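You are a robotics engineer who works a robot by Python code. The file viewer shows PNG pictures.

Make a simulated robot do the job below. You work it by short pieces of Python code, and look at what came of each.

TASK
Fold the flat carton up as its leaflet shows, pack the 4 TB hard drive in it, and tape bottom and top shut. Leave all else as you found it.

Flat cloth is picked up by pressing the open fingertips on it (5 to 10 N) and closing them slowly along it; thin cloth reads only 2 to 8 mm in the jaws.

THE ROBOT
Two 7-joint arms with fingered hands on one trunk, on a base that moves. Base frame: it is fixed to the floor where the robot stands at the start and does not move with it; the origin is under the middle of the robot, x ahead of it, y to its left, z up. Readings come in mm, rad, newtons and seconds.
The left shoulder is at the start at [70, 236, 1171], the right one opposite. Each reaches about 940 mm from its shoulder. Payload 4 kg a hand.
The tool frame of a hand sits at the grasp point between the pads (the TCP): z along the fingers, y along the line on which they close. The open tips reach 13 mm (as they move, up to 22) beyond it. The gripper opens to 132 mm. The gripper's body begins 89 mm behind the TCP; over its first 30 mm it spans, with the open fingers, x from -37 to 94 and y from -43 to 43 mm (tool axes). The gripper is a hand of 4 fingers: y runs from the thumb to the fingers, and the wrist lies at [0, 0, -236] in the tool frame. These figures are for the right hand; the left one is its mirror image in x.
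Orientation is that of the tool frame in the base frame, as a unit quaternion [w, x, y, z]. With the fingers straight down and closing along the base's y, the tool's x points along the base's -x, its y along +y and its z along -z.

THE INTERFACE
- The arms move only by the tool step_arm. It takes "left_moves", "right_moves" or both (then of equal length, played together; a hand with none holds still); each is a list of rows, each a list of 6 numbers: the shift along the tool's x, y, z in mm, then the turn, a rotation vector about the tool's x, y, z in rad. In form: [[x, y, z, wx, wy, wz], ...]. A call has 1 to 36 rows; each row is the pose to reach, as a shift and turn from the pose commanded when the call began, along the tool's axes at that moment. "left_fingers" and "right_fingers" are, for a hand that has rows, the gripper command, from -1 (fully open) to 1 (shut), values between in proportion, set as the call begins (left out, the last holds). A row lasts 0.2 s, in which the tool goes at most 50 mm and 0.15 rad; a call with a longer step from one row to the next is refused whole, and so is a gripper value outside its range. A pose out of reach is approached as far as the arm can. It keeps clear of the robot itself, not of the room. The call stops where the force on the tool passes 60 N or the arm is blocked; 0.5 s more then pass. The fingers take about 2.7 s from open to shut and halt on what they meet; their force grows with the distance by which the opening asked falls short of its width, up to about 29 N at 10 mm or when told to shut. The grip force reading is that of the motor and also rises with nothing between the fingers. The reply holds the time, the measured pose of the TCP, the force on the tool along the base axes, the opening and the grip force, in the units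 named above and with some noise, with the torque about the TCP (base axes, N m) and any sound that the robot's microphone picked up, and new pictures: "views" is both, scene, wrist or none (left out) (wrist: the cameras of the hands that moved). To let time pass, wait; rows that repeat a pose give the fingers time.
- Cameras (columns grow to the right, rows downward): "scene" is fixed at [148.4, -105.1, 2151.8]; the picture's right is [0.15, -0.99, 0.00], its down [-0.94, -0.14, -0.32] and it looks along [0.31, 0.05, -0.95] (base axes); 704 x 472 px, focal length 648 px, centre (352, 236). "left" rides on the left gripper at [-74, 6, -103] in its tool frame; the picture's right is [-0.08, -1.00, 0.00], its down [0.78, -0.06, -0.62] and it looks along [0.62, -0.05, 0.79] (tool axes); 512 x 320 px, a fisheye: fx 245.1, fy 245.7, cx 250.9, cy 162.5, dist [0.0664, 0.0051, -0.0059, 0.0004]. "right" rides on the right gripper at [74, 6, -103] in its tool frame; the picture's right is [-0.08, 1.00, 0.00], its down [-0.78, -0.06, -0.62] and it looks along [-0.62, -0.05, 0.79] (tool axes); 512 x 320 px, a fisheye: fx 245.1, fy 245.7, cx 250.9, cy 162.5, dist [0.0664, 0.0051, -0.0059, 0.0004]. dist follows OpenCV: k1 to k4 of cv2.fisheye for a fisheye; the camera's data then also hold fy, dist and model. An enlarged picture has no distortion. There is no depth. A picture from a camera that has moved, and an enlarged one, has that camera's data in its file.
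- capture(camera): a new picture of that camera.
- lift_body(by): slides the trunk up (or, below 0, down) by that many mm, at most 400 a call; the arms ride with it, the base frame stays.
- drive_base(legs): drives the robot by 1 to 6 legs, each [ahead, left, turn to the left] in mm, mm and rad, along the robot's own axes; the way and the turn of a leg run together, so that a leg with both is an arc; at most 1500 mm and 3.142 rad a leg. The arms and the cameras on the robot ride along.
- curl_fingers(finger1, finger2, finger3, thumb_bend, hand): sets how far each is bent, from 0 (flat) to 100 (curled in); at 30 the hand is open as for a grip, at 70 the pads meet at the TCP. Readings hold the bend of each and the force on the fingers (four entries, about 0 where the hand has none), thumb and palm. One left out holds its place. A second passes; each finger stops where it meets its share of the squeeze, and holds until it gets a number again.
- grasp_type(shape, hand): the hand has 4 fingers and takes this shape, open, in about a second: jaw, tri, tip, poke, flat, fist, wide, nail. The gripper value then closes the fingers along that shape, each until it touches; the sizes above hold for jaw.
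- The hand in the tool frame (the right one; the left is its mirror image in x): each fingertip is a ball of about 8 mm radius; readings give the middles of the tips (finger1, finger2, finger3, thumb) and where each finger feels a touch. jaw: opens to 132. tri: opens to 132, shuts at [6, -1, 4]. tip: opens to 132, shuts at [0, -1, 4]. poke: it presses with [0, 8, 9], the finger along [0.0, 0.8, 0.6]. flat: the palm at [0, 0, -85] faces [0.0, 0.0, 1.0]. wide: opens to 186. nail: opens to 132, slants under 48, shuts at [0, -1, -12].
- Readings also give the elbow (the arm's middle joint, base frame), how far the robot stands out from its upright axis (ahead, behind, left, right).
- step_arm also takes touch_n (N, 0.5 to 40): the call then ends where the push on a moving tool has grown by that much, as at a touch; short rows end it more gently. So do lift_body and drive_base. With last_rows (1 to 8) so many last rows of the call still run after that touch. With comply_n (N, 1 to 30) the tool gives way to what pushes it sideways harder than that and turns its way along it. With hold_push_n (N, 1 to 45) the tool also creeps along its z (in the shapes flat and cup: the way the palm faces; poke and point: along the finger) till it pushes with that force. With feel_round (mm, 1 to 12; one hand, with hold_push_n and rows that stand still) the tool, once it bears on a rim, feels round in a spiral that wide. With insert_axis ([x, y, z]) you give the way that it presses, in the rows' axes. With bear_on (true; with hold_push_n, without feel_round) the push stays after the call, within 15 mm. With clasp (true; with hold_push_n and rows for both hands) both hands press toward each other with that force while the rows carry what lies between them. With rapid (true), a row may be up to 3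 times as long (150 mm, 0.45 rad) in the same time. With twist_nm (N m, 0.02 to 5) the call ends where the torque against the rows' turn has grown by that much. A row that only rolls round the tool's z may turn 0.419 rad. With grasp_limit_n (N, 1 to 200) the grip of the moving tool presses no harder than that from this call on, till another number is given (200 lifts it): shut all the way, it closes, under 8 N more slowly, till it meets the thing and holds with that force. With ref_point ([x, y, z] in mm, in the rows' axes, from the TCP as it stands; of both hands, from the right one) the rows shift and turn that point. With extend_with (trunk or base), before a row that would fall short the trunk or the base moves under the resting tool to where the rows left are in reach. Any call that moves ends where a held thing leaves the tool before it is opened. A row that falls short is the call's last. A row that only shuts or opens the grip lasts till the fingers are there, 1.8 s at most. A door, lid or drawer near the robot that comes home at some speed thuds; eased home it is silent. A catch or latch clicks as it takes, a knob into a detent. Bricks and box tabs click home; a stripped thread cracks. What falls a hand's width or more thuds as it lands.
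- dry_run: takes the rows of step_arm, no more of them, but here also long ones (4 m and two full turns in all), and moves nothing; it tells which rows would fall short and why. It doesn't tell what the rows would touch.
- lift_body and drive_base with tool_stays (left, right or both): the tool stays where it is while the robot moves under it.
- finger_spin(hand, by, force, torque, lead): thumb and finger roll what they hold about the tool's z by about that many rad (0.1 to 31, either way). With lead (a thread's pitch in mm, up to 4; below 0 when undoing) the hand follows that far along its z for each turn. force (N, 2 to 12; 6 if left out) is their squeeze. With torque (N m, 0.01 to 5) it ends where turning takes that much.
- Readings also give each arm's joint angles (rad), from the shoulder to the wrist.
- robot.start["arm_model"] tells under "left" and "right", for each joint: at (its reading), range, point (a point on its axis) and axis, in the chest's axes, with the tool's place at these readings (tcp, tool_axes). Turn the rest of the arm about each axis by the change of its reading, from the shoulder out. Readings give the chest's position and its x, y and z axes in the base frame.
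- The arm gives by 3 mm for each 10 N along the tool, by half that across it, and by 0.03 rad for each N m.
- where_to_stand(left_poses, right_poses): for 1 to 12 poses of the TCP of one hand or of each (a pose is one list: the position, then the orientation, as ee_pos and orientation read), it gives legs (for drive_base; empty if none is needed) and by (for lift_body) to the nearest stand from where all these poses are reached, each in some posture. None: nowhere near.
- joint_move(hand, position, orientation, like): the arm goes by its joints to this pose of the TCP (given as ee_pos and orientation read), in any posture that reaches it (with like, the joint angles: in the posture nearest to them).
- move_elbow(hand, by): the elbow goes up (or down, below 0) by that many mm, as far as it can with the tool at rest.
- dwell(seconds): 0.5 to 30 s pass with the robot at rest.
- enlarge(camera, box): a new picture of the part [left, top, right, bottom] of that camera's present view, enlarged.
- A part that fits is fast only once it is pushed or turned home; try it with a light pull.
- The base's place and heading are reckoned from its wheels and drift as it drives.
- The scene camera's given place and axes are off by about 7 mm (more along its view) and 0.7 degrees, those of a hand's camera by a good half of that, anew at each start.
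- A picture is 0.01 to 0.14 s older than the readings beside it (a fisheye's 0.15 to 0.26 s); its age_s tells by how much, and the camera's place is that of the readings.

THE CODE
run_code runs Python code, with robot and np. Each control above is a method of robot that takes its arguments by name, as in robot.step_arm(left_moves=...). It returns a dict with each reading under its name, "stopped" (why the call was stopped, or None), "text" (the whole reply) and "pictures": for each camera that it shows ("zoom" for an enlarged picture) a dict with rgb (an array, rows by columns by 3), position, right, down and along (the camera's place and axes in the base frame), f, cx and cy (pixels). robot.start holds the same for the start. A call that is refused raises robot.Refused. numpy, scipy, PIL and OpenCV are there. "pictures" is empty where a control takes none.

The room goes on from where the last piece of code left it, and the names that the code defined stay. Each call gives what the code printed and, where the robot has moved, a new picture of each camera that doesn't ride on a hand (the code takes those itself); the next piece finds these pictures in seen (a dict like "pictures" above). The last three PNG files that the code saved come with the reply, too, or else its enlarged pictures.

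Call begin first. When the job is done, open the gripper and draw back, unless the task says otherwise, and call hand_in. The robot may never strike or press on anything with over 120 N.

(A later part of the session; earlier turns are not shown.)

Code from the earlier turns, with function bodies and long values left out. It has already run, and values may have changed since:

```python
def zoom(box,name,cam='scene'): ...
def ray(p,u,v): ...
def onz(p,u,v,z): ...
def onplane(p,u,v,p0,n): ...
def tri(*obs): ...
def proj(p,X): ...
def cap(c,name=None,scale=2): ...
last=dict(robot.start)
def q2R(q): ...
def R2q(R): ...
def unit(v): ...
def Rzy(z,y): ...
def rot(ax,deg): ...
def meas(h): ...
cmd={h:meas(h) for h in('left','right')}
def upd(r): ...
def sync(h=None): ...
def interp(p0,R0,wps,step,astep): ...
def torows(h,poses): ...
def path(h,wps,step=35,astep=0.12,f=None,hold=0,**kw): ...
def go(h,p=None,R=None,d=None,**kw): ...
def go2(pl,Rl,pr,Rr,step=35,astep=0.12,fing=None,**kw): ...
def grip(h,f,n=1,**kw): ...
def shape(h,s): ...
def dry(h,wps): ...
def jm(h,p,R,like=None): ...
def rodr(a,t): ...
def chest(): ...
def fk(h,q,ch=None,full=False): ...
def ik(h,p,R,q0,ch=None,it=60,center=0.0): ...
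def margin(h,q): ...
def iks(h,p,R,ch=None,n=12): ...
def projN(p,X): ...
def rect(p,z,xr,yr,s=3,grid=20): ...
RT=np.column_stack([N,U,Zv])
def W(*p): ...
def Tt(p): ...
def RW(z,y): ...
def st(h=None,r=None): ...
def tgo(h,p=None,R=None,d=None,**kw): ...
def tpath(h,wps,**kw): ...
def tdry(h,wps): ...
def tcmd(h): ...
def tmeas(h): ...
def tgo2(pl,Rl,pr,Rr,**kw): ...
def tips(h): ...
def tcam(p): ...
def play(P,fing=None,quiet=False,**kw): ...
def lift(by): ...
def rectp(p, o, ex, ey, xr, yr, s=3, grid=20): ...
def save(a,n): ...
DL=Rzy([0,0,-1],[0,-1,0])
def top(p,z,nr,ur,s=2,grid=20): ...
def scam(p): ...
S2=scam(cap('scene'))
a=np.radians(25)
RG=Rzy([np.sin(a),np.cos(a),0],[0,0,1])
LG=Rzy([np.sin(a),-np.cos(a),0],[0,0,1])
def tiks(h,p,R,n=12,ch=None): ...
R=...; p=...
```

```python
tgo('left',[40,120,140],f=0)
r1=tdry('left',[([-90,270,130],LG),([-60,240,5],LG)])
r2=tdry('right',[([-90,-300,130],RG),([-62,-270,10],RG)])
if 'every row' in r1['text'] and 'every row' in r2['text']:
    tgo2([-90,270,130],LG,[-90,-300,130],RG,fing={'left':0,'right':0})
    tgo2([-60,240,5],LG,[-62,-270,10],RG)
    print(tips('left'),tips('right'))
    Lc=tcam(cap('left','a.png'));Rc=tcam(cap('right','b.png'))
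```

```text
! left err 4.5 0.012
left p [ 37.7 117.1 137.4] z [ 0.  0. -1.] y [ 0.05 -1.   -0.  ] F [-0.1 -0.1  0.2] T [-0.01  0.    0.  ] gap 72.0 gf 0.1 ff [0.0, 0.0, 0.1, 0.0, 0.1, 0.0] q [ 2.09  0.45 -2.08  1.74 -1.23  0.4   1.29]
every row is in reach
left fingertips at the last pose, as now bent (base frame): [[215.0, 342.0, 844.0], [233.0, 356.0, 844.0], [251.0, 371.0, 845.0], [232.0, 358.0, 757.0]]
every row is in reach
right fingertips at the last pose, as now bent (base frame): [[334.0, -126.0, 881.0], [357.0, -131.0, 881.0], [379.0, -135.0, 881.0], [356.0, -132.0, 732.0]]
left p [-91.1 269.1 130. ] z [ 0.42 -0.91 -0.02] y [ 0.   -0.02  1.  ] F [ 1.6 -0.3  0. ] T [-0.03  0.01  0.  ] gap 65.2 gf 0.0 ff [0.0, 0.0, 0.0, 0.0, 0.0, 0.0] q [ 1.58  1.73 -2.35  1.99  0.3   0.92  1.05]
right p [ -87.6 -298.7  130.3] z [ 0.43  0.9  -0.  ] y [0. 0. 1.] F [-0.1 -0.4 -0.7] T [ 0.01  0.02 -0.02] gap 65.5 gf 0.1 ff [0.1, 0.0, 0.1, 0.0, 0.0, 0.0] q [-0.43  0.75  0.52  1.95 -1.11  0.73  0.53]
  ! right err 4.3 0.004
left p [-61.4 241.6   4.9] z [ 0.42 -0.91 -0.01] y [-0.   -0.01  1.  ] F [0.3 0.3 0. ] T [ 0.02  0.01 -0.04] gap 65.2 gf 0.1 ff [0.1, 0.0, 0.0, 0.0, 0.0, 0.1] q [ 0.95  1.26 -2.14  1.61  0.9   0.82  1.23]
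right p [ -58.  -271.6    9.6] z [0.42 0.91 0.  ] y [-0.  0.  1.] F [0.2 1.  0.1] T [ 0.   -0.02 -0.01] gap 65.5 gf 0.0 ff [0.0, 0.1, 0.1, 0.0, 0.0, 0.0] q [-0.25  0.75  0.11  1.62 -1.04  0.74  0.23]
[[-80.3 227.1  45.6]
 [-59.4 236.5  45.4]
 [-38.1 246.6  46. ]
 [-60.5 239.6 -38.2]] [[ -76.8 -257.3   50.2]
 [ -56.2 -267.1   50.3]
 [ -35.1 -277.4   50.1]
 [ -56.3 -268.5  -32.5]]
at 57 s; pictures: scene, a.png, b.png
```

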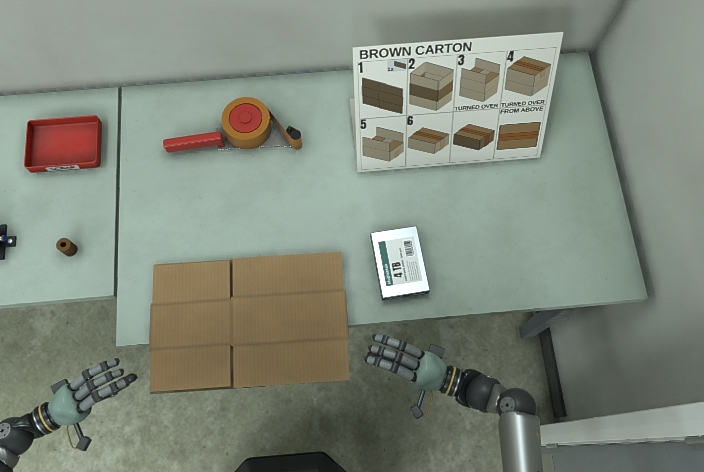

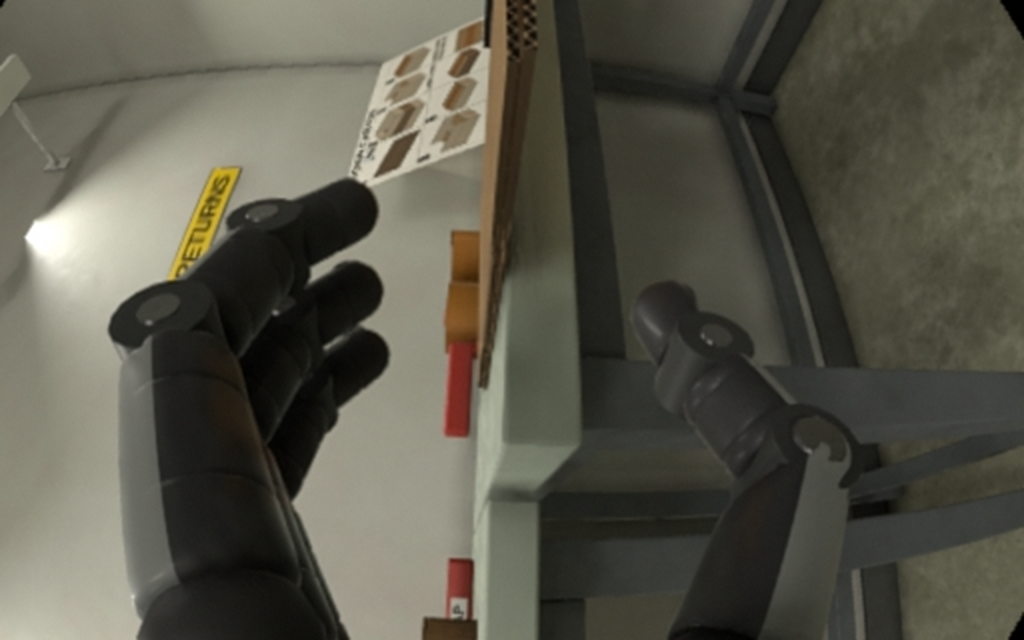

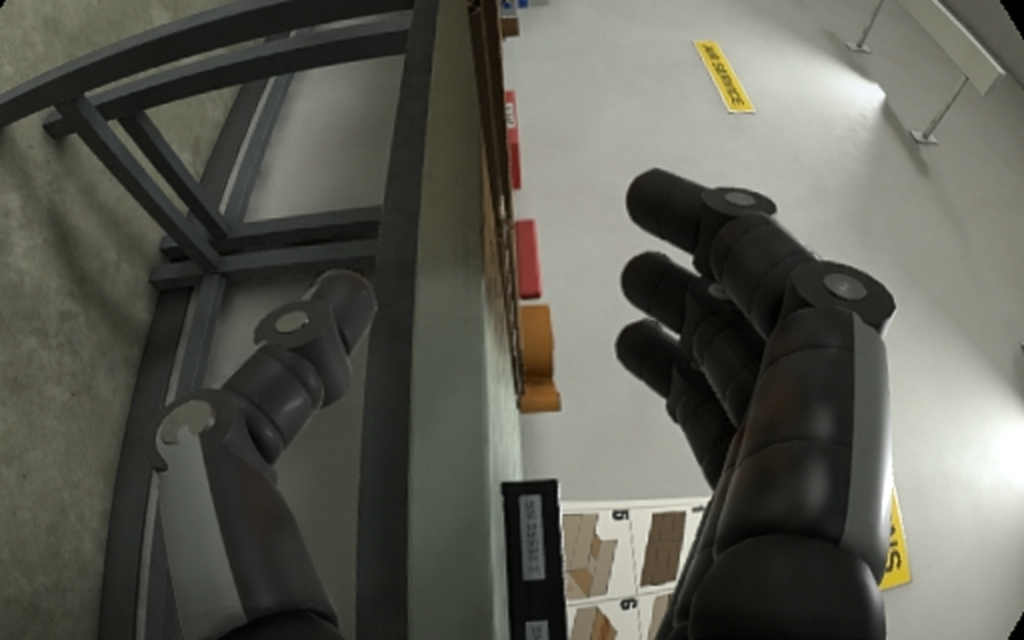

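```python
tgo2([-22,166,5],LG,[-28,-192,10],RG,step=10,touch_n=6)
play({h:[cmd[h]]*2 for h in cmd},{'left':0.7,'right':0.7},grasp_limit_n=14)
play({h:[cmd[h]]*4 for h in cmd},{'left':1,'right':1},grasp_limit_n=14)
print(tips('left'),tips('right'))
Lc=tcam(cap('left','a.png'));Rc=tcam(cap('right','b.png'))
```

```text
! right err 4.7 0.004
left p [-22.8 167.7   2.9] z [ 0.42 -0.91 -0.01] y [-0.   -0.01  1.  ] F [-0.1 -0.5 -0.5] T [ 0.   -0.03 -0.03] gap 65.2 gf 0.0 ff [0.0, 0.0, 0.0, 0.0, 0.0, 0.0] q [ 0.99  1.14 -2.1   1.67  0.78  0.66  1.15]
right p [ -23.5 -192.2    8.7] z [0.42 0.91 0.  ] y [-0.  0.  1.] F [-0.3  0.5 -0.7] T [-0.02 -0.    0.  ] gap 65.5 gf 0.0 ff [0.0, 0.0, 0.1, 0.0, 0.0, 0.0] q [-0.13  0.62 -0.    1.67 -0.98  0.56  0.28]
  ! right err 4.7 0.004
left p [-22.7 167.8   2.9] z [ 0.42 -0.91 -0.01] y [-0.   -0.01  1.  ] F [0.3 0.1 0.2] T [ 0.02  0.01 -0.02] gap 19.7 gf 0.0 ff [0.1, 0.1, 0.0, 0.1, 0.0, 0.1] q [ 0.99  1.14 -2.1   1.67  0.78  0.66  1.15]
right p [ -23.5 -192.3    8.7] z [0.42 0.91 0.  ] y [-0.  0.  1.] F [-0.4  0.1 -0.4] T [-0.01  0.   -0.02] gap 20.5 gf 0.2 ff [0.0, 0.0, 0.0, 0.0, 0.1, 0.0] q [-0.13  0.62 -0.    1.67 -0.98  0.56  0.28]
  ! right err 4.1 0.004
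left p [-22.1 166.1   2.8] z [ 0.42 -0.91 -0.01] y [-0.   -0.01  1.  ] F [ 0.3 -1.7  2.5] T [-0.04 -0.02  0.03] gap 5.4 gf 14.0 ff [3.5, 4.3, 5.1, 0.0, 10.4, 0.0] q [ 0.99  1.14 -2.1   1.67  0.78  0.66  1.15]
right p [ -24.  -192.4    9.2] z [0.42 0.91 0.  ] y [-0. -0.  1.] F [ 0.1 -0.   2.1] T [ 0.01 -0.02  0.  ] gap 4.6 gf 14.4 ff [4.5, 5.3, 5.9, 0.0, 12.9, 0.0] q [-0.14  0.62 -0.    1.67 -0.97  0.56  0.28]
[[-41.  151.4  13. ]
 [-19.4 161.6  14.7]
 [  1.3 171.7  13.7]
 [-20.6 163.7  -7.2]] [[ -42.4 -178.1   16.8]
 [ -21.7 -187.8   17.9]
 [  -1.4 -197.5   19.2]
 [ -22.4 -189.9   -2.7]]
at 65 s; pictures: scene, a.png, b.png
```

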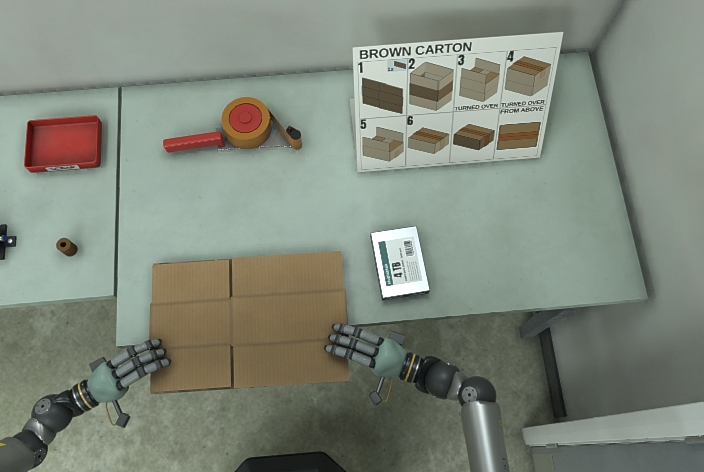

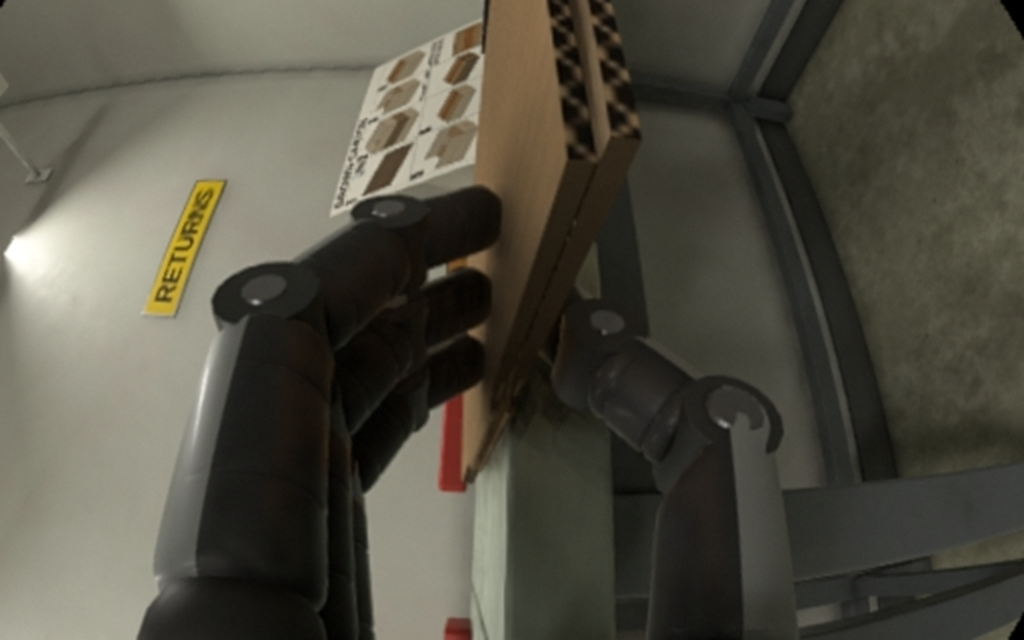

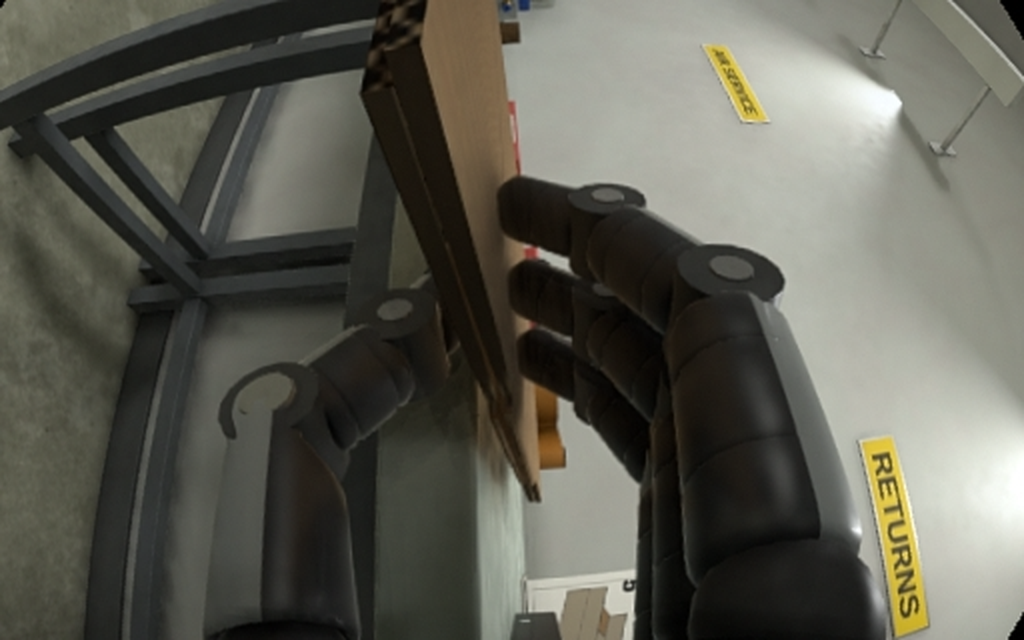

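```python
P0={h:tcmd(h) for h in cmd}
piv0=np.array([166,0,5.])
P={h:[] for h in cmd}
n=18
for i in range(1,n+1):
    s=i/n;Rr=rot([0,1,0],90*s);piv=piv0+np.array([-96*s,0,12*min(1,3*s)])
    for h in cmd:
        p,R=P0[h];P[h].append((W(piv+Rr@(p-piv0)),RT@Rr@R))
r=robot.dry_run(left_moves=torows('left',P['left']),right_moves=torows('right',P['right']));print(r['text'])
if 'short' not in r['text']:
    play(P)
    Lc=tcam(cap('left','a.png'))
```

```text
every row is in reach
left fingertips at the last pose, as now bent (base frame): [[388.0, 306.0, 1020.0], [386.0, 316.0, 1000.0], [384.0, 325.0, 979.0], [365.0, 312.0, 1000.0]]
right fingertips at the last pose, as now bent (base frame): [[474.0, -11.0, 1027.0], [478.0, -21.0, 1006.0], [481.0, -30.0, 985.0], [458.0, -27.0, 1007.0]]
left p [ 66.9 163.7 204.1] z [-0.   -0.9  -0.44] y [ 1. -0.  0.] F [ 0.5 -0.6 -0.4] T [-0.1  -0.02  0.05] gap 5.3 gf 14.2 ff [4.6, 3.9, 4.1, 0.0, 12.4, 0.0] q [ 1.69  1.1  -1.76  1.6  -0.65  0.94  2.52]
right p [  77.2 -194.1  210.6] z [-0.    0.91 -0.42] y [ 1.  0. -0.] F [-0.1 -0.3 -0.8] T [-0.07  0.01 -0.04] gap 4.7 gf 14.1 ff [4.8, 4.2, 4.8, 0.0, 13.8, 0.0] q [ 1.15  0.9  -0.85  1.43 -1.34  0.69  2.18]
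at 69 s; pictures: scene, a.png
```

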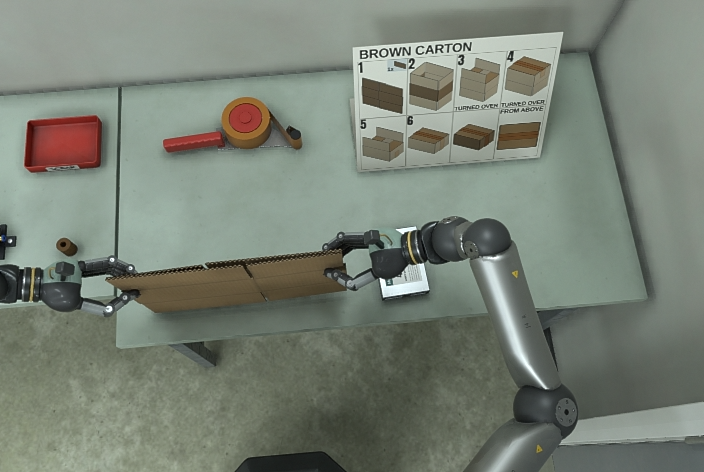

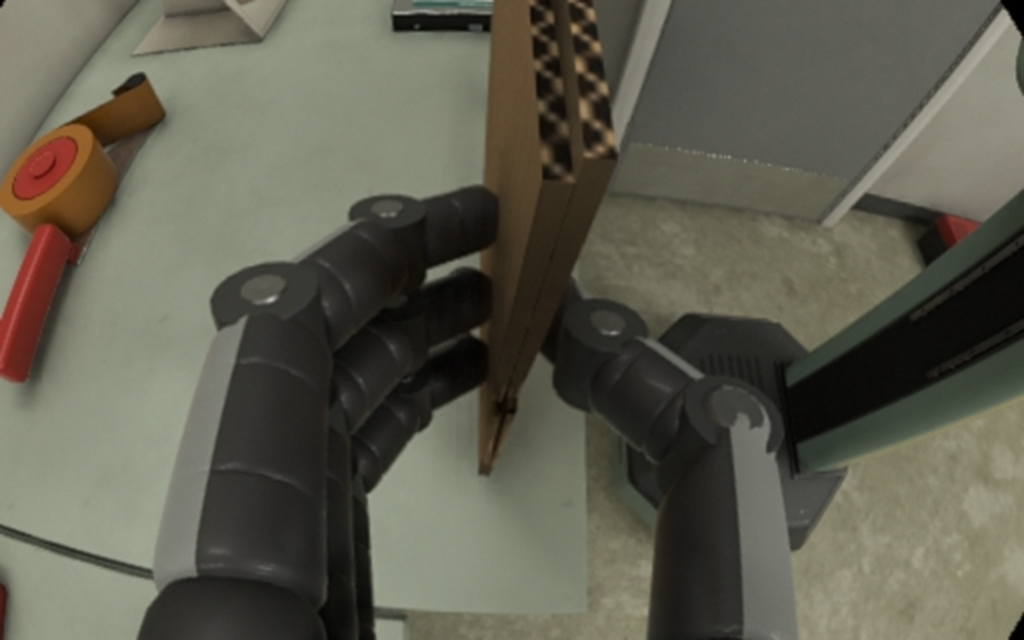

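```python
c0={h:cmd[h] for h in cmd};b0=np.array(last['robot x, y, heading'])
r=upd(robot.drive_base(legs=[[110,0,0]]));sync();print(r['stopped'],last['robot x, y, heading'],Tt(last['chest position']))
st()
pl,Rl_=tcmd('left');pr,Rr_=tcmd('right')
tgo2(pl+[0,0,-22],None,pr+[0,0,-22],None,step=3,touch_n=2.5)
```

```text
None [-31.8, 25.0, 0.248] [-391.051  -22.565  372.4  ]
left p [179.7 166.2 202.5] z [-0.   -0.9  -0.44] y [ 1.  0. -0.] F [1.  1.1 0.7] T [-0.06  0.    0.03] gap 5.6 gf 13.3 ff [4.5, 4.3, 3.9, 0.1, 12.7, 0.0] q [ 1.68  1.1  -1.76  1.6  -0.65  0.94  2.52]
right p [ 189.2 -192.8  208.9] z [-0.    0.91 -0.42] y [ 1.  0. -0.] F [-0.3  0.5 -1.6] T [-0.11 -0.   -0.01] gap 4.7 gf 14.3 ff [4.8, 4.2, 4.9, 0.0, 13.8, 0.0] q [ 1.15  0.9  -0.85  1.42 -1.34  0.69  2.17]
  ! left err 16.7 0.003
  ! right err 15.7 0.003
  >> stopped in row 5 (left hand): the force on the tool changed by as much as was asked; the commanded pose now lies on the row's line, as far along as the tool got
left p [178.8 165.9 197.2] z [ 0.   -0.9  -0.44] y [1. 0. 0.] F [ 1.   1.4 -0.8] T [-0.02 -0.    0.02] gap 5.7 gf 13.9 ff [4.4, 4.3, 4.1, 0.1, 12.7, 0.0] q [ 1.67  1.09 -1.77  1.59 -0.64  0.94  2.52]
right p [ 189.4 -193.1  202.6] z [-0.    0.91 -0.42] y [ 1.  0. -0.] F [ 0.1  0.3 -1.4] T [-0.03 -0.02 -0.04] gap 4.7 gf 14.3 ff [4.9, 4.1, 4.7, 0.0, 13.8, 0.0] q [ 1.18  0.93 -0.96  1.44 -1.25  0.73  2.2 ]
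at 72 s; pictures: scene
```

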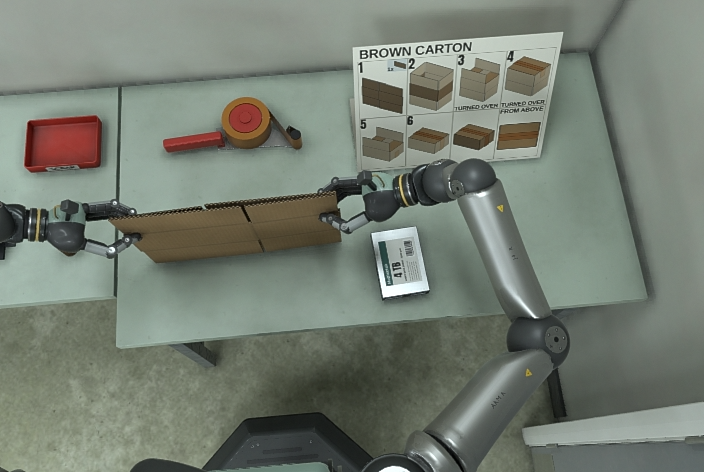

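```python
pl,Rl_=tcmd('left');pr,Rr_=tcmd('right')
Rr=rot([1,0,0],1.5)
tgo2(pl,Rr@Rl_,pl+Rr@(pr-pl),Rr@Rr_,step=4)
pl,Rl_=tcmd('left');pr,Rr_=tcmd('right')
tgo2(pl+[0,0,-14],None,pr+[0,0,-14],None,step=2,touch_n=4)
```

```text
left p [178.3 165.2 196.6] z [ 0.   -0.89 -0.46] y [1. 0. 0.] F [ 0.2  0.4 -0.4] T [-0.02  0.    0.03] gap 5.7 gf 13.7 ff [4.2, 4.3, 4.0, 0.0, 12.6, 0.1] q [ 1.68  1.09 -1.78  1.6  -0.66  0.92  2.51]
right p [ 189.  -194.3  193.6] z [-0.    0.92 -0.4 ] y [ 1. -0. -0.] F [-0.2  0.  -0.5] T [-0.08 -0.   -0.04] gap 4.7 gf 14.4 ff [5.0, 4.2, 4.6, 0.0, 13.7, 0.0] q [ 1.17  0.94 -0.98  1.44 -1.2   0.76  2.2 ]
  ! left err 13.1 0.003
  ! right err 11.4 0.005
  >> stopped in row 3 (left hand): the force on the tool changed by as much as was asked; the commanded pose now lies on the row's line, as far along as the tool got
left p [178.6 165.  196.3] z [ 0.   -0.89 -0.46] y [1. 0. 0.] F [0.2 1.1 0.8] T [-0.01  0.01  0.02] gap 5.7 gf 13.7 ff [4.3, 4.3, 4.2, 0.0, 12.8, 0.1] q [ 1.68  1.09 -1.77  1.6  -0.66  0.92  2.51]
right p [ 190.  -193.4  190.6] z [ 0.    0.92 -0.4 ] y [ 1. -0. -0.] F [ 0.6 -1.5 -0.8] T [-0.06 -0.03 -0.02] gap 4.3 gf 13.7 ff [5.0, 4.1, 4.7, 0.0, 13.8, 0.0] q [ 1.16  0.94 -0.99  1.44 -1.19  0.76  2.19]
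at 74 s; pictures: scene
```

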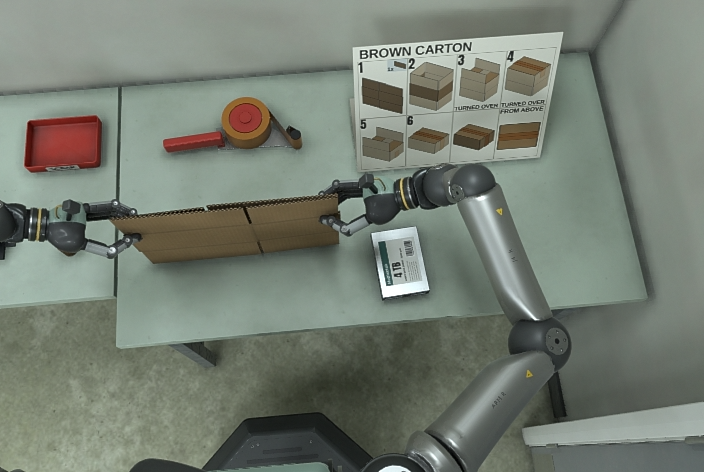

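```python
RH=Rzy([0,1,0],[1,0,0]);LH=Rzy([0,-1,0],[1,0,0])
grip('right',0.4,n=4)
tgo('right',[189,-190,138],RH,step=12)
Rc=tcam(cap('right','b.png'))
zoom([90,170,380,290],'a.png')
```

```text
right p [ 190.  -193.1  190.7] z [-0.    0.92 -0.39] y [ 1.  0. -0.] F [-0.3 -0.7 -0.5] T [ 0.07  0.01 -0.01] gap 38.5 gf 0.1 ff [0.0, 0.0, 0.0, 0.1, 0.0, 0.1] q [ 1.16  0.94 -0.99  1.44 -1.19  0.76  2.19]
right p [ 188.  -189.3  136.8] z [-0.01  1.   -0.  ] y [1.   0.01 0.  ] F [-0.4 -1.1 -0.5] T [ 0.02 -0.   -0.01] gap 38.5 gf 0.0 ff [0.0, 0.1, 0.1, 0.1, 0.0, 0.1] q [ 0.9   0.85 -0.95  1.23 -1.01  1.1   2.01]
at 78 s; pictures: scene, b.png, a.png
```

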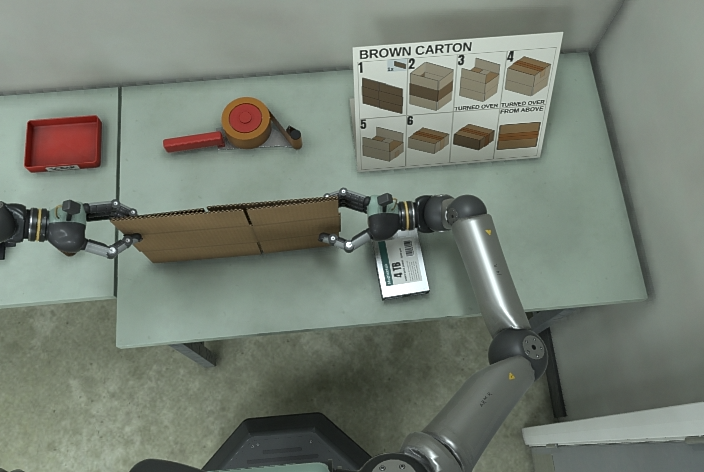

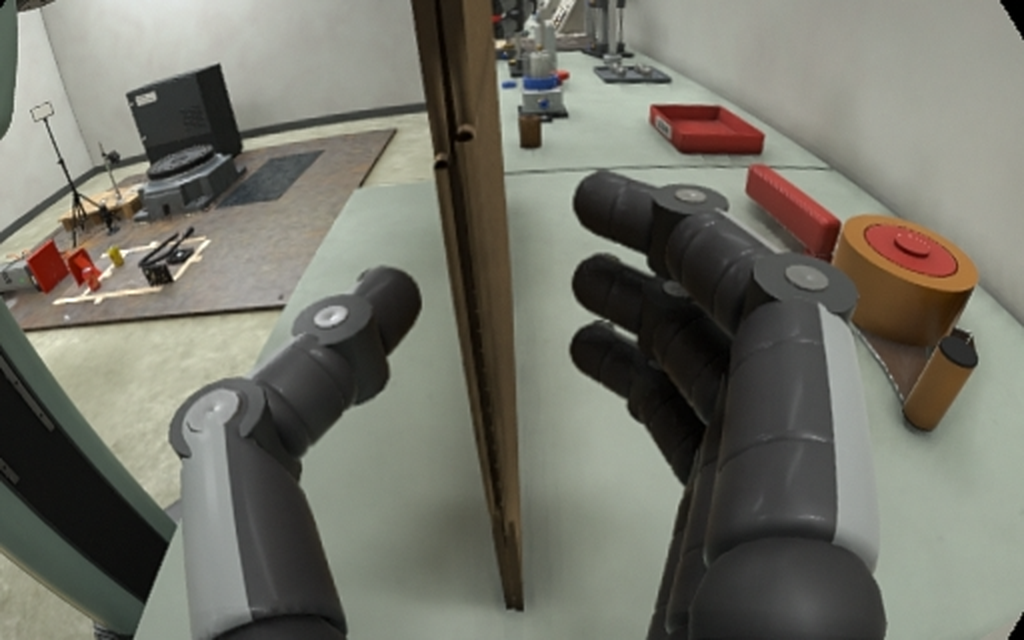

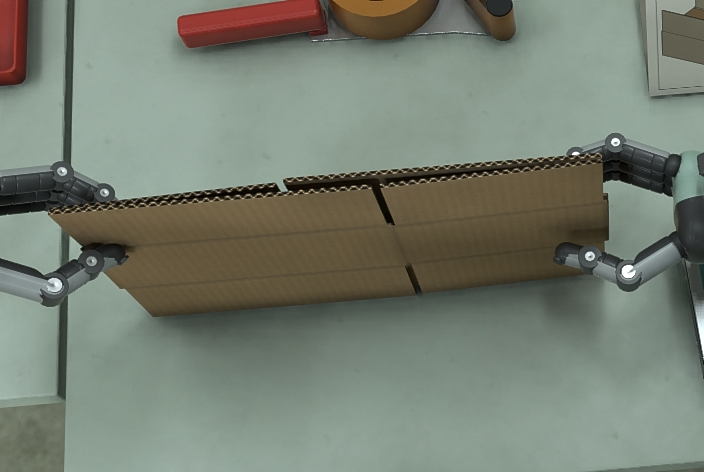

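```python
tgo('right',[189,-150,138],RH,step=10,touch_n=4)
tgo('right',[189,-125,138],RH,step=2,touch_n=3.5)
st('left')
print([ (k,v) for k,v in last.items() if 'touch' in k])
Rc=tcam(cap('right','b.png'))
```

```text
right p [ 187.7 -149.   138. ] z [-0.01  1.   -0.01] y [1.   0.01 0.  ] F [-0.  -0.1  0.2] T [-0.   -0.01  0.01] gap 38.5 gf 0.1 ff [0.0, 0.1, 0.0, 0.1, 0.0, 0.0] q [ 0.84  0.8  -0.87  1.3  -0.97  0.99  2.07]
  ! right err 5.4 0.01
  >> stopped in row 13 (right hand): the force on the tool changed by as much as was asked; the commanded pose now lies on the row's line, as far along as the tool got
right p [ 187.4 -130.2  138.3] z [-0.    1.   -0.01] y [1. 0. 0.] F [ 0.5 -1.9 -0.1] T [ 0.02 -0.01  0.  ] gap 38.5 gf 0.1 ff [0.0, 0.1, 0.0, 0.0, 0.0, 1.2] q [ 0.82  0.78 -0.84  1.33 -0.96  0.94  2.1 ]
left p [178.  166.5 196. ] z [ 0.   -0.89 -0.46] y [1. 0. 0.] F [-0.2  1.8 -0.1] T [-0.   -0.01 -0.05] gap 5.5 gf 13.5 ff [3.6, 4.8, 3.8, 0.1, 12.3, 0.0] q [ 1.68  1.09 -1.77  1.59 -0.67  0.92  2.5 ]
[('right_touch', [[23.2, 3.1, 5.2], [-0.9, 3.3, 4.9], [-23.3, 2.3, 5.7], [-0.2, -4.5, 4.0]]), ('left_touch', [[-23.1, 3.9, 4.9], [-0.3, 3.4, 5.5], [22.9, 3.8, 5.4], [0.4, -4.8, 2.8]])]
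at 83 s; pictures: scene, b.png
```

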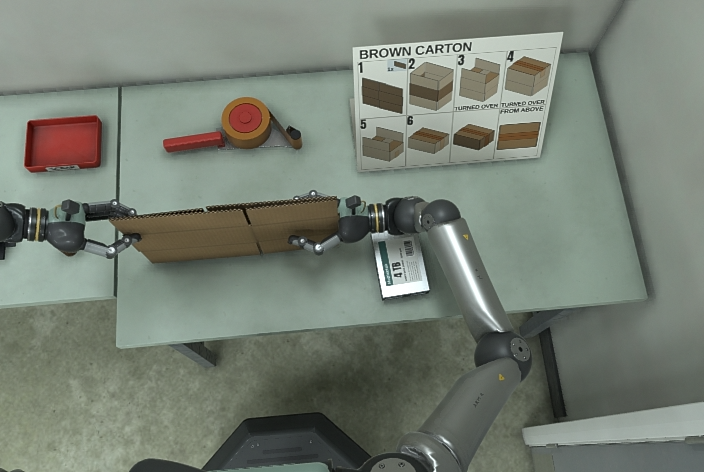

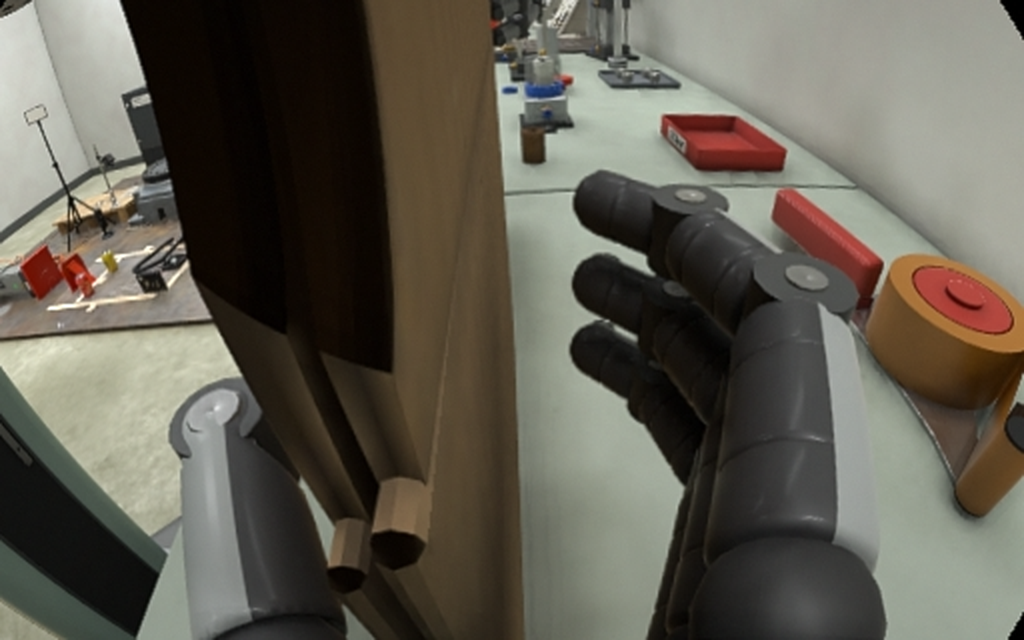

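```python
grip('right',1,n=4,grasp_limit_n=5)
grip('left',0.4,n=4)
tgo('left',[179,163,138],LH,step=12)
Lc=tcam(cap('left','a.png'))
tgo('left',[179,122,138],LH,step=10,touch_n=4)
tgo('left',[179,98,138],LH,step=2,touch_n=3.5)
st('right')
zoom([90,170,380,290],'b.png')
```

```text
right p [ 187.1 -130.3  138.3] z [-0.01  1.   -0.01] y [1.   0.01 0.  ] F [-0.7 -1.  -0.3] T [ 0.01 -0.03  0.06] gap 6.7 gf 4.4 ff [1.1, 1.2, 2.3, 0.1, 5.5, 1.4] q [ 0.82  0.78 -0.84  1.33 -0.96  0.94  2.09]
left p [178.2 166.5 196.1] z [ 0.   -0.89 -0.46] y [1. 0. 0.] F [0.2 0.  0.8] T [0.01 0.03 0.  ] gap 38.1 gf 0.1 ff [0.0, 0.1, 0.1, 0.1, 0.0, 0.0] q [ 1.68  1.09 -1.77  1.59 -0.66  0.92  2.5 ]
left p [179.9 165.9 136.6] z [ 0. -1.  0.] y [1. 0. 0.] F [-0.1  0.1 -0.6] T [ 0.03 -0.02 -0.01] gap 38.2 gf 0.1 ff [0.0, 0.0, 0.0, 0.0, 0.0, 0.0] q [ 1.08  1.03 -1.47  1.38 -0.15  1.22  2.6 ]
left p [177.6 123.7 138.5] z [ 0. -1. -0.] y [1. 0. 0.] F [ 0.4 -0.7 -0.8] T [-0.01  0.03 -0.01] gap 38.2 gf 0.1 ff [0.0, 0.1, 0.0, 0.0, 0.0, 0.1] q [ 1.06  1.   -1.44  1.45 -0.16  1.11  2.6 ]
left p [178.7  99.7 137.5] z [ 0. -1.  0.] y [1. 0. 0.] F [-0.8  1.2  0.4] T [ 0.   -0.03  0.03] gap 38.2 gf 0.0 ff [0.0, 0.0, 0.0, 0.1, 0.1, 1.4] q [ 1.08  0.97 -1.47  1.47 -0.12  1.06  2.62]
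right p [ 187.2 -130.2  138.3] z [-0.    1.   -0.01] y [1. 0. 0.] F [-0.4 -1.   0.1] T [ 0.   -0.03  0.02] gap 6.5 gf 5.2 ff [1.3, 1.3, 1.8, 0.0, 4.7, 1.3] q [ 0.82  0.77 -0.84  1.33 -0.96  0.94  2.09]
at 94 s; pictures: scene, a.png, b.png
```

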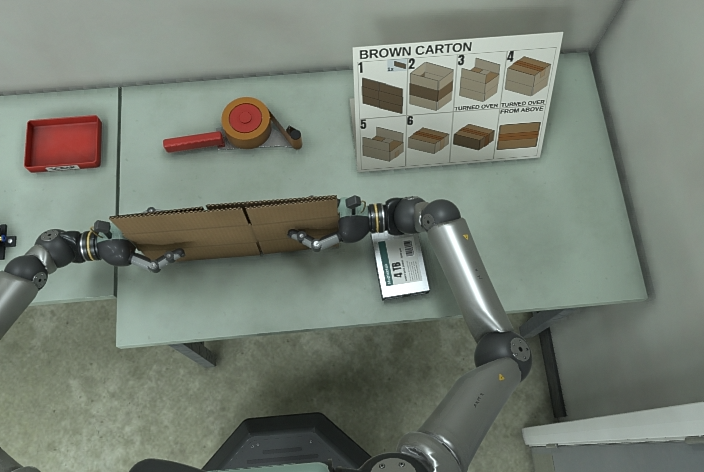

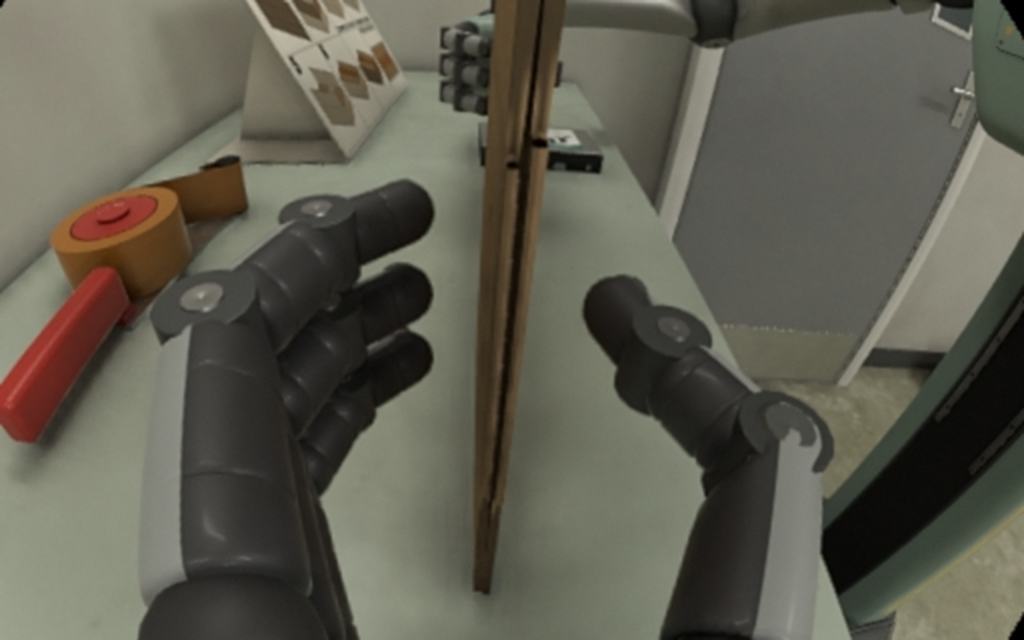

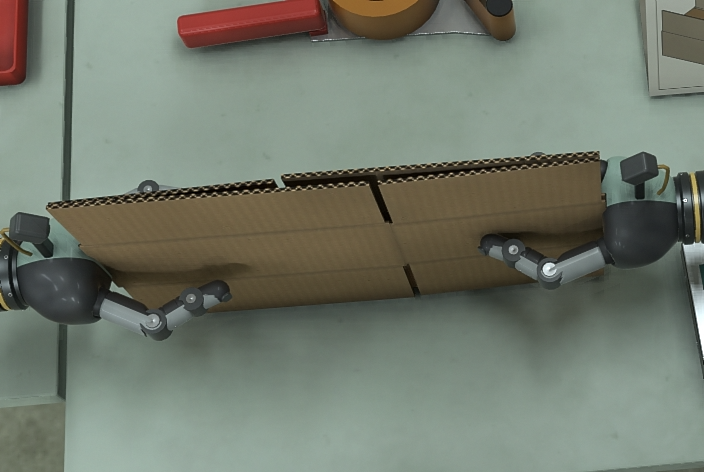

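```python
grip('right',0.3,n=3,grasp_limit_n=200);grip('left',0.3,n=2,grasp_limit_n=200)
def squeeze(d,step=2,**kw):
    pl,_=tcmd('left');pr,_=tcmd('right')
    r=tgo2(pl+[0,-d,0],None,pr+[0,d,0],None,step=step,quiet=True,**kw)
    print('dist',round(tmeas('left')[0][1]-tmeas('right')[0][1],1),'FL',(RT.T@last['left_force']).round(1),'FR',(RT.T@last['right_force']).round(1),last['left_finger forces'],last['right_finger forces'])
    return r
for i in range(6):
    squeeze(1.2)
    if last['left_finger forces'][5]>22 or (i>1 and last['left_finger forces'][5]<2):break
zoom([90,170,380,290],'b.png')
```

```text
right p [ 187.3 -130.5  138.2] z [-0.    1.   -0.01] y [1. 0. 0.] F [ 0.2 -0.5 -0.6] T [ 0.01 -0.01 -0.01] gap 45.6 gf 0.1 ff [0.0, 0.0, 0.0, 0.0, 0.1, 1.0] q [ 0.82  0.78 -0.84  1.33 -0.96  0.94  2.09]
left p [178.7  99.4 137.4] z [ 0. -1. -0.] y [1. 0. 0.] F [-0.2  1.3  1.4] T [-0.   -0.02  0.01] gap 44.8 gf 0.1 ff [0.0, 0.1, 0.0, 0.0, 0.1, 1.6] q [ 1.08  0.97 -1.47  1.47 -0.12  1.06  2.62]
dist 227.6 FL [-0.3  3.5 -0.4] FR [ 0.2 -3.6 -0.6] [0.1, 0.0, 0.0, 0.1, 0.0, 3.8] [0.0, 0.0, 0.0, 0.1, 0.1, 3.2]
dist 227.0 FL [0.8 4.2 0. ] FR [ 0.7 -6.2  0.1] [0.1, 0.1, 0.1, 0.0, 0.1, 4.6] [0.1, 0.1, 0.0, 0.0, 0.0, 5.2]
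dist 225.2 FL [-0.6  7.3  0.1] FR [-0.3 -6.8 -0.5] [0.0, 0.0, 0.0, 0.0, 0.1, 6.4] [0.0, 0.0, 0.0, 0.1, 0.1, 7.0]
  ! left err 4.3 0.007
dist 225.1 FL [-1.   8.6  0.6] FR [ 0.9 -8.4  1.5] [0.1, 0.0, 0.0, 0.0, 0.0, 8.7] [0.0, 0.0, 0.1, 0.0, 0.0, 8.2]
  ! left err 5.3 0.01
dist 224.1 FL [ 0.3 10.9 -0.6] FR [  0.7 -10.4   0.3] [0.0, 0.0, 0.0, 0.0, 0.0, 10.9] [0.1, 0.0, 0.0, 0.0, 0.0, 11.4]
  ! left err 6.1 0.01
  ! right err 6.7 0.004
dist 225.8 FL [-1.3 11.9  1.2] FR [  0.5 -11.8   0.7] [0.0, 0.1, 0.0, 0.0, 0.0, 11.8] [0.1, 0.0, 0.0, 0.1, 0.0, 11.8]
at 100 s; pictures: scene, b.png
```

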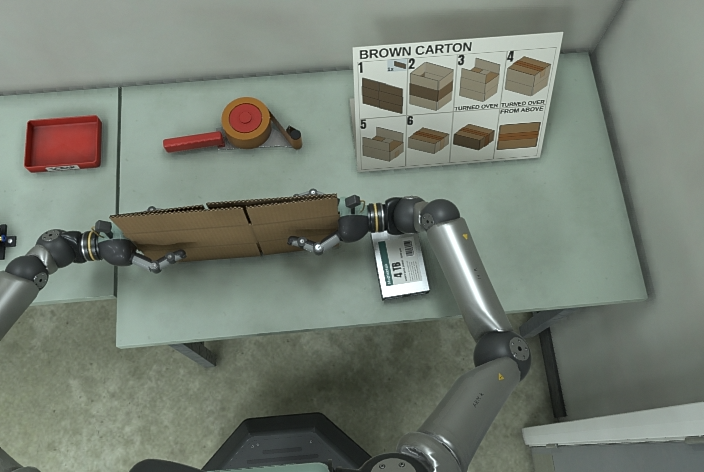

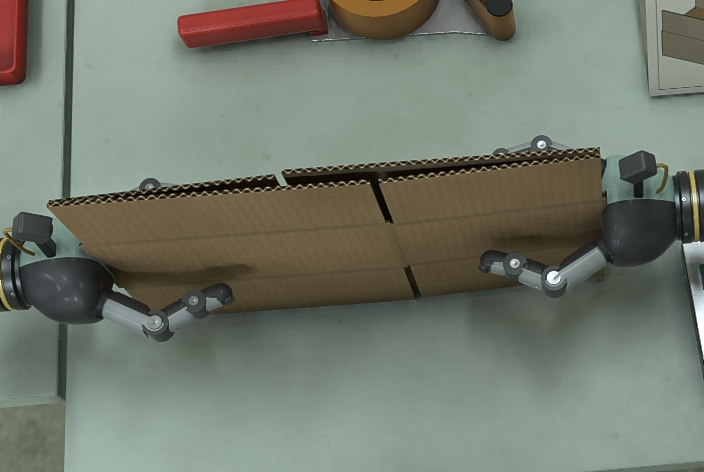

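```python
play({h:[cmd[h]]*2 for h in cmd},{'left':-0.2,'right':-0.2},quiet=True)
f0=last['left_finger forces'][5]
for i in range(8):
    squeeze(1.2)
    f=last['left_finger forces'][5]
    if f>25 or f<f0-2:break
    f0=f
zoom([90,170,380,290],'b.png')
```

```text
! left err 7.3 0.007
  ! right err 6.7 0.0
  ! left err 8.5 0.008
  ! right err 7.5 0.003
dist 226.9 FL [ 0.4 13.9  1.6] FR [  1.  -14.6  -0.1] [0.0, 0.1, 0.0, 0.1, 0.0, 14.2] [0.0, 0.0, 0.1, 0.1, 0.1, 13.9]
  ! left err 9.5 0.012
  ! right err 8.6 0.003
dist 226.8 FL [ 0.1 17.  -0.4] FR [  1.7 -15.1   0. ] [0.0, 0.0, 0.0, 0.1, 0.1, 16.2] [0.0, 0.0, 0.0, 0.0, 0.0, 15.7]
  ! left err 8.6 0.01
  ! right err 8.5 0.003
dist 223.6 FL [-1.1 15.8  1.8] FR [ -0.3 -16.3   2.2] [0.1, 0.1, 0.0, 0.1, 0.0, 15.8] [0.0, 0.1, 0.1, 0.0, 0.0, 16.1]
  ! left err 7.2 0.011
  ! right err 7.5 0.003
dist 218.5 FL [-0.8 12.   4.1] FR [ -0.6 -15.7   5.3] [0.0, 0.1, 0.0, 0.1, 0.0, 12.2] [0.0, 0.0, 0.0, 0.1, 0.0, 15.7]
at 104 s; pictures: scene, b.png
```

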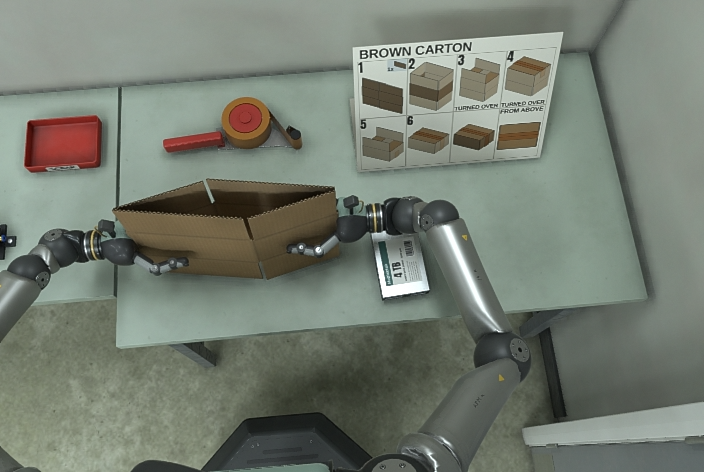

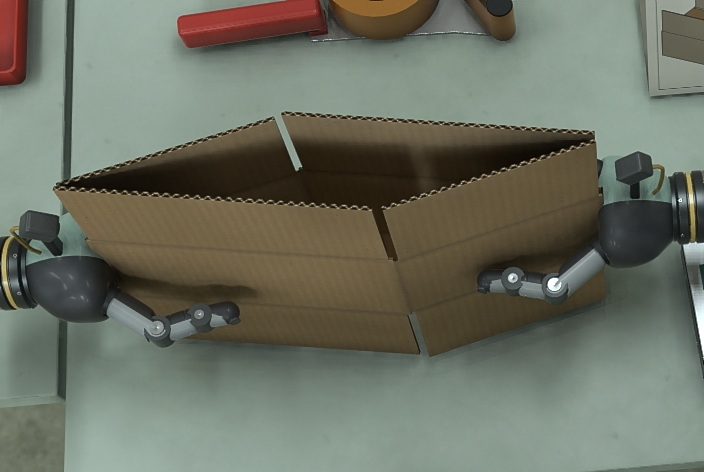

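```python
shape('left','wide');shape('right','wide')
print(last['left_fingertips'],last['left_bend'])
cl0=np.array([178.7,99.5,139.5]);cr0=np.array([187.3,-130.3,140.])
def openpose(al,pre=5):
    du=405*(1-np.cos(np.radians(al/2)));dn=73*np.sin(np.radians(al/2))
    return cl0+[dn/2,-du/2-pre,0],cr0+[-dn/2,du/2+pre,0]
def rep():
    print('dist',round(tmeas('left')[0][1]-tmeas('right')[0][1],1),'FL',(RT.T@last['left_force']).round(1),'FR',(RT.T@last['right_force']).round(1),last['left_finger forces'],last['right_finger forces'])
for al in (30,40,50,60):
    a,b=openpose(al)
    tgo2(a,None,b,None,step=3,quiet=True);rep()
zoom([90,130,380,330],'b.png')
```

```text
[[-22.9, 102.5, -13.5], [-0.4, 100.3, -11.1], [23.2, 102.6, -13.4], [-0.6, -102.2, -16.7]] [2.0, 5.0, 1.0, 0.0]
  ! left err 5.1 0.011
  ! right err 5.7 0.005
dist 216.6 FL [0.2 8.7 2.4] FR [ -1.1 -11.4   4. ] [0.1, 0.1, 0.0, 0.0, 0.1, 8.8] [0.0, 0.0, 0.0, 0.1, 0.0, 11.2]
  ! left err 5.1 0.011
  ! right err 6.2 0.004
dist 205.3 FL [-0.7  8.   4.1] FR [  0.  -12.    5.2] [0.0, 0.1, 0.0, 0.0, 0.1, 8.3] [0.0, 0.0, 0.1, 0.1, 0.1, 12.5]
  ! left err 4.1 0.011
  ! right err 6.0 0.003
dist 190.0 FL [-0.4  8.3  4.8] FR [ -2.4 -10.4   4.7] [0.1, 0.0, 0.0, 0.0, 0.0, 8.8] [0.0, 0.0, 0.0, 0.0, 0.0, 10.7]
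  ! left err 5.3 0.014
dist 173.1 FL [-0.8  7.6  4.4] FR [-1.7 -7.9  2.8] [0.1, 0.0, 0.1, 0.0, 0.0, 8.1] [0.1, 0.0, 0.0, 0.0, 1.9, 5.8]
at 110 s; pictures: scene, b.png
```

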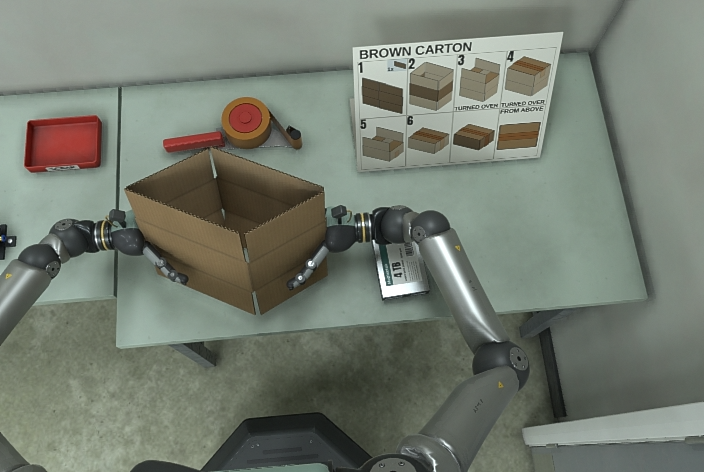

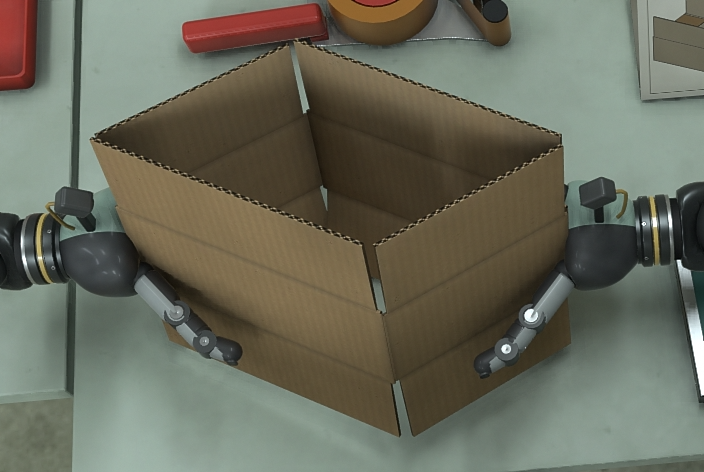

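```python
print(last.get('right_touch'))
cl0[2]+=3;cr0[2]+=3
for al in (62,70,80,90):
    a,b=openpose(al)
    tgo2(a,None,b,None,step=3,quiet=True);rep()
print(last.get('right_touch'),last.get('left_touch'))
zoom([90,110,380,350],'b.png')
```

```text
[None, None, None, [-2.1, -25.9, -79.3]]
dist 165.7 FL [-0.1  2.1 -0.4] FR [-0.9 -3.1 -0.5] [0.0, 0.0, 0.0, 0.0, 0.1, 2.5] [0.0, 0.0, 0.1, 0.1, 2.2, 1.5]
dist 146.0 FL [ 0.   2.7 -0.8] FR [-0.7 -2.3 -0.4] [0.1, 0.0, 0.0, 0.0, 0.0, 2.5] [0.0, 0.0, 0.1, 0.1, 2.9, 1.5]
dist 123.5 FL [ 0.8  2.  -1.2] FR [-1.3 -1.8 -1.1] [0.0, 0.0, 0.1, 0.0, 0.0, 2.0] [0.0, 0.0, 0.0, 0.0, 2.1, 1.0]
dist 105.0 FL [ 3.4  2.9 -1.2] FR [-2.4 -3.4 -0.6] [0.0, 0.0, 0.0, 0.1, 0.1, 3.9] [0.0, 0.1, 0.0, 0.1, 4.5, 1.5]
[None, None, None, [-0.2, -96.8, -11.0]] [[-23.3, 4.0, 5.8], [-0.8, 3.9, 5.0], [23.0, 4.3, 4.5], [0.6, -4.4, 3.0]]
at 114 s; pictures: scene, b.png
```

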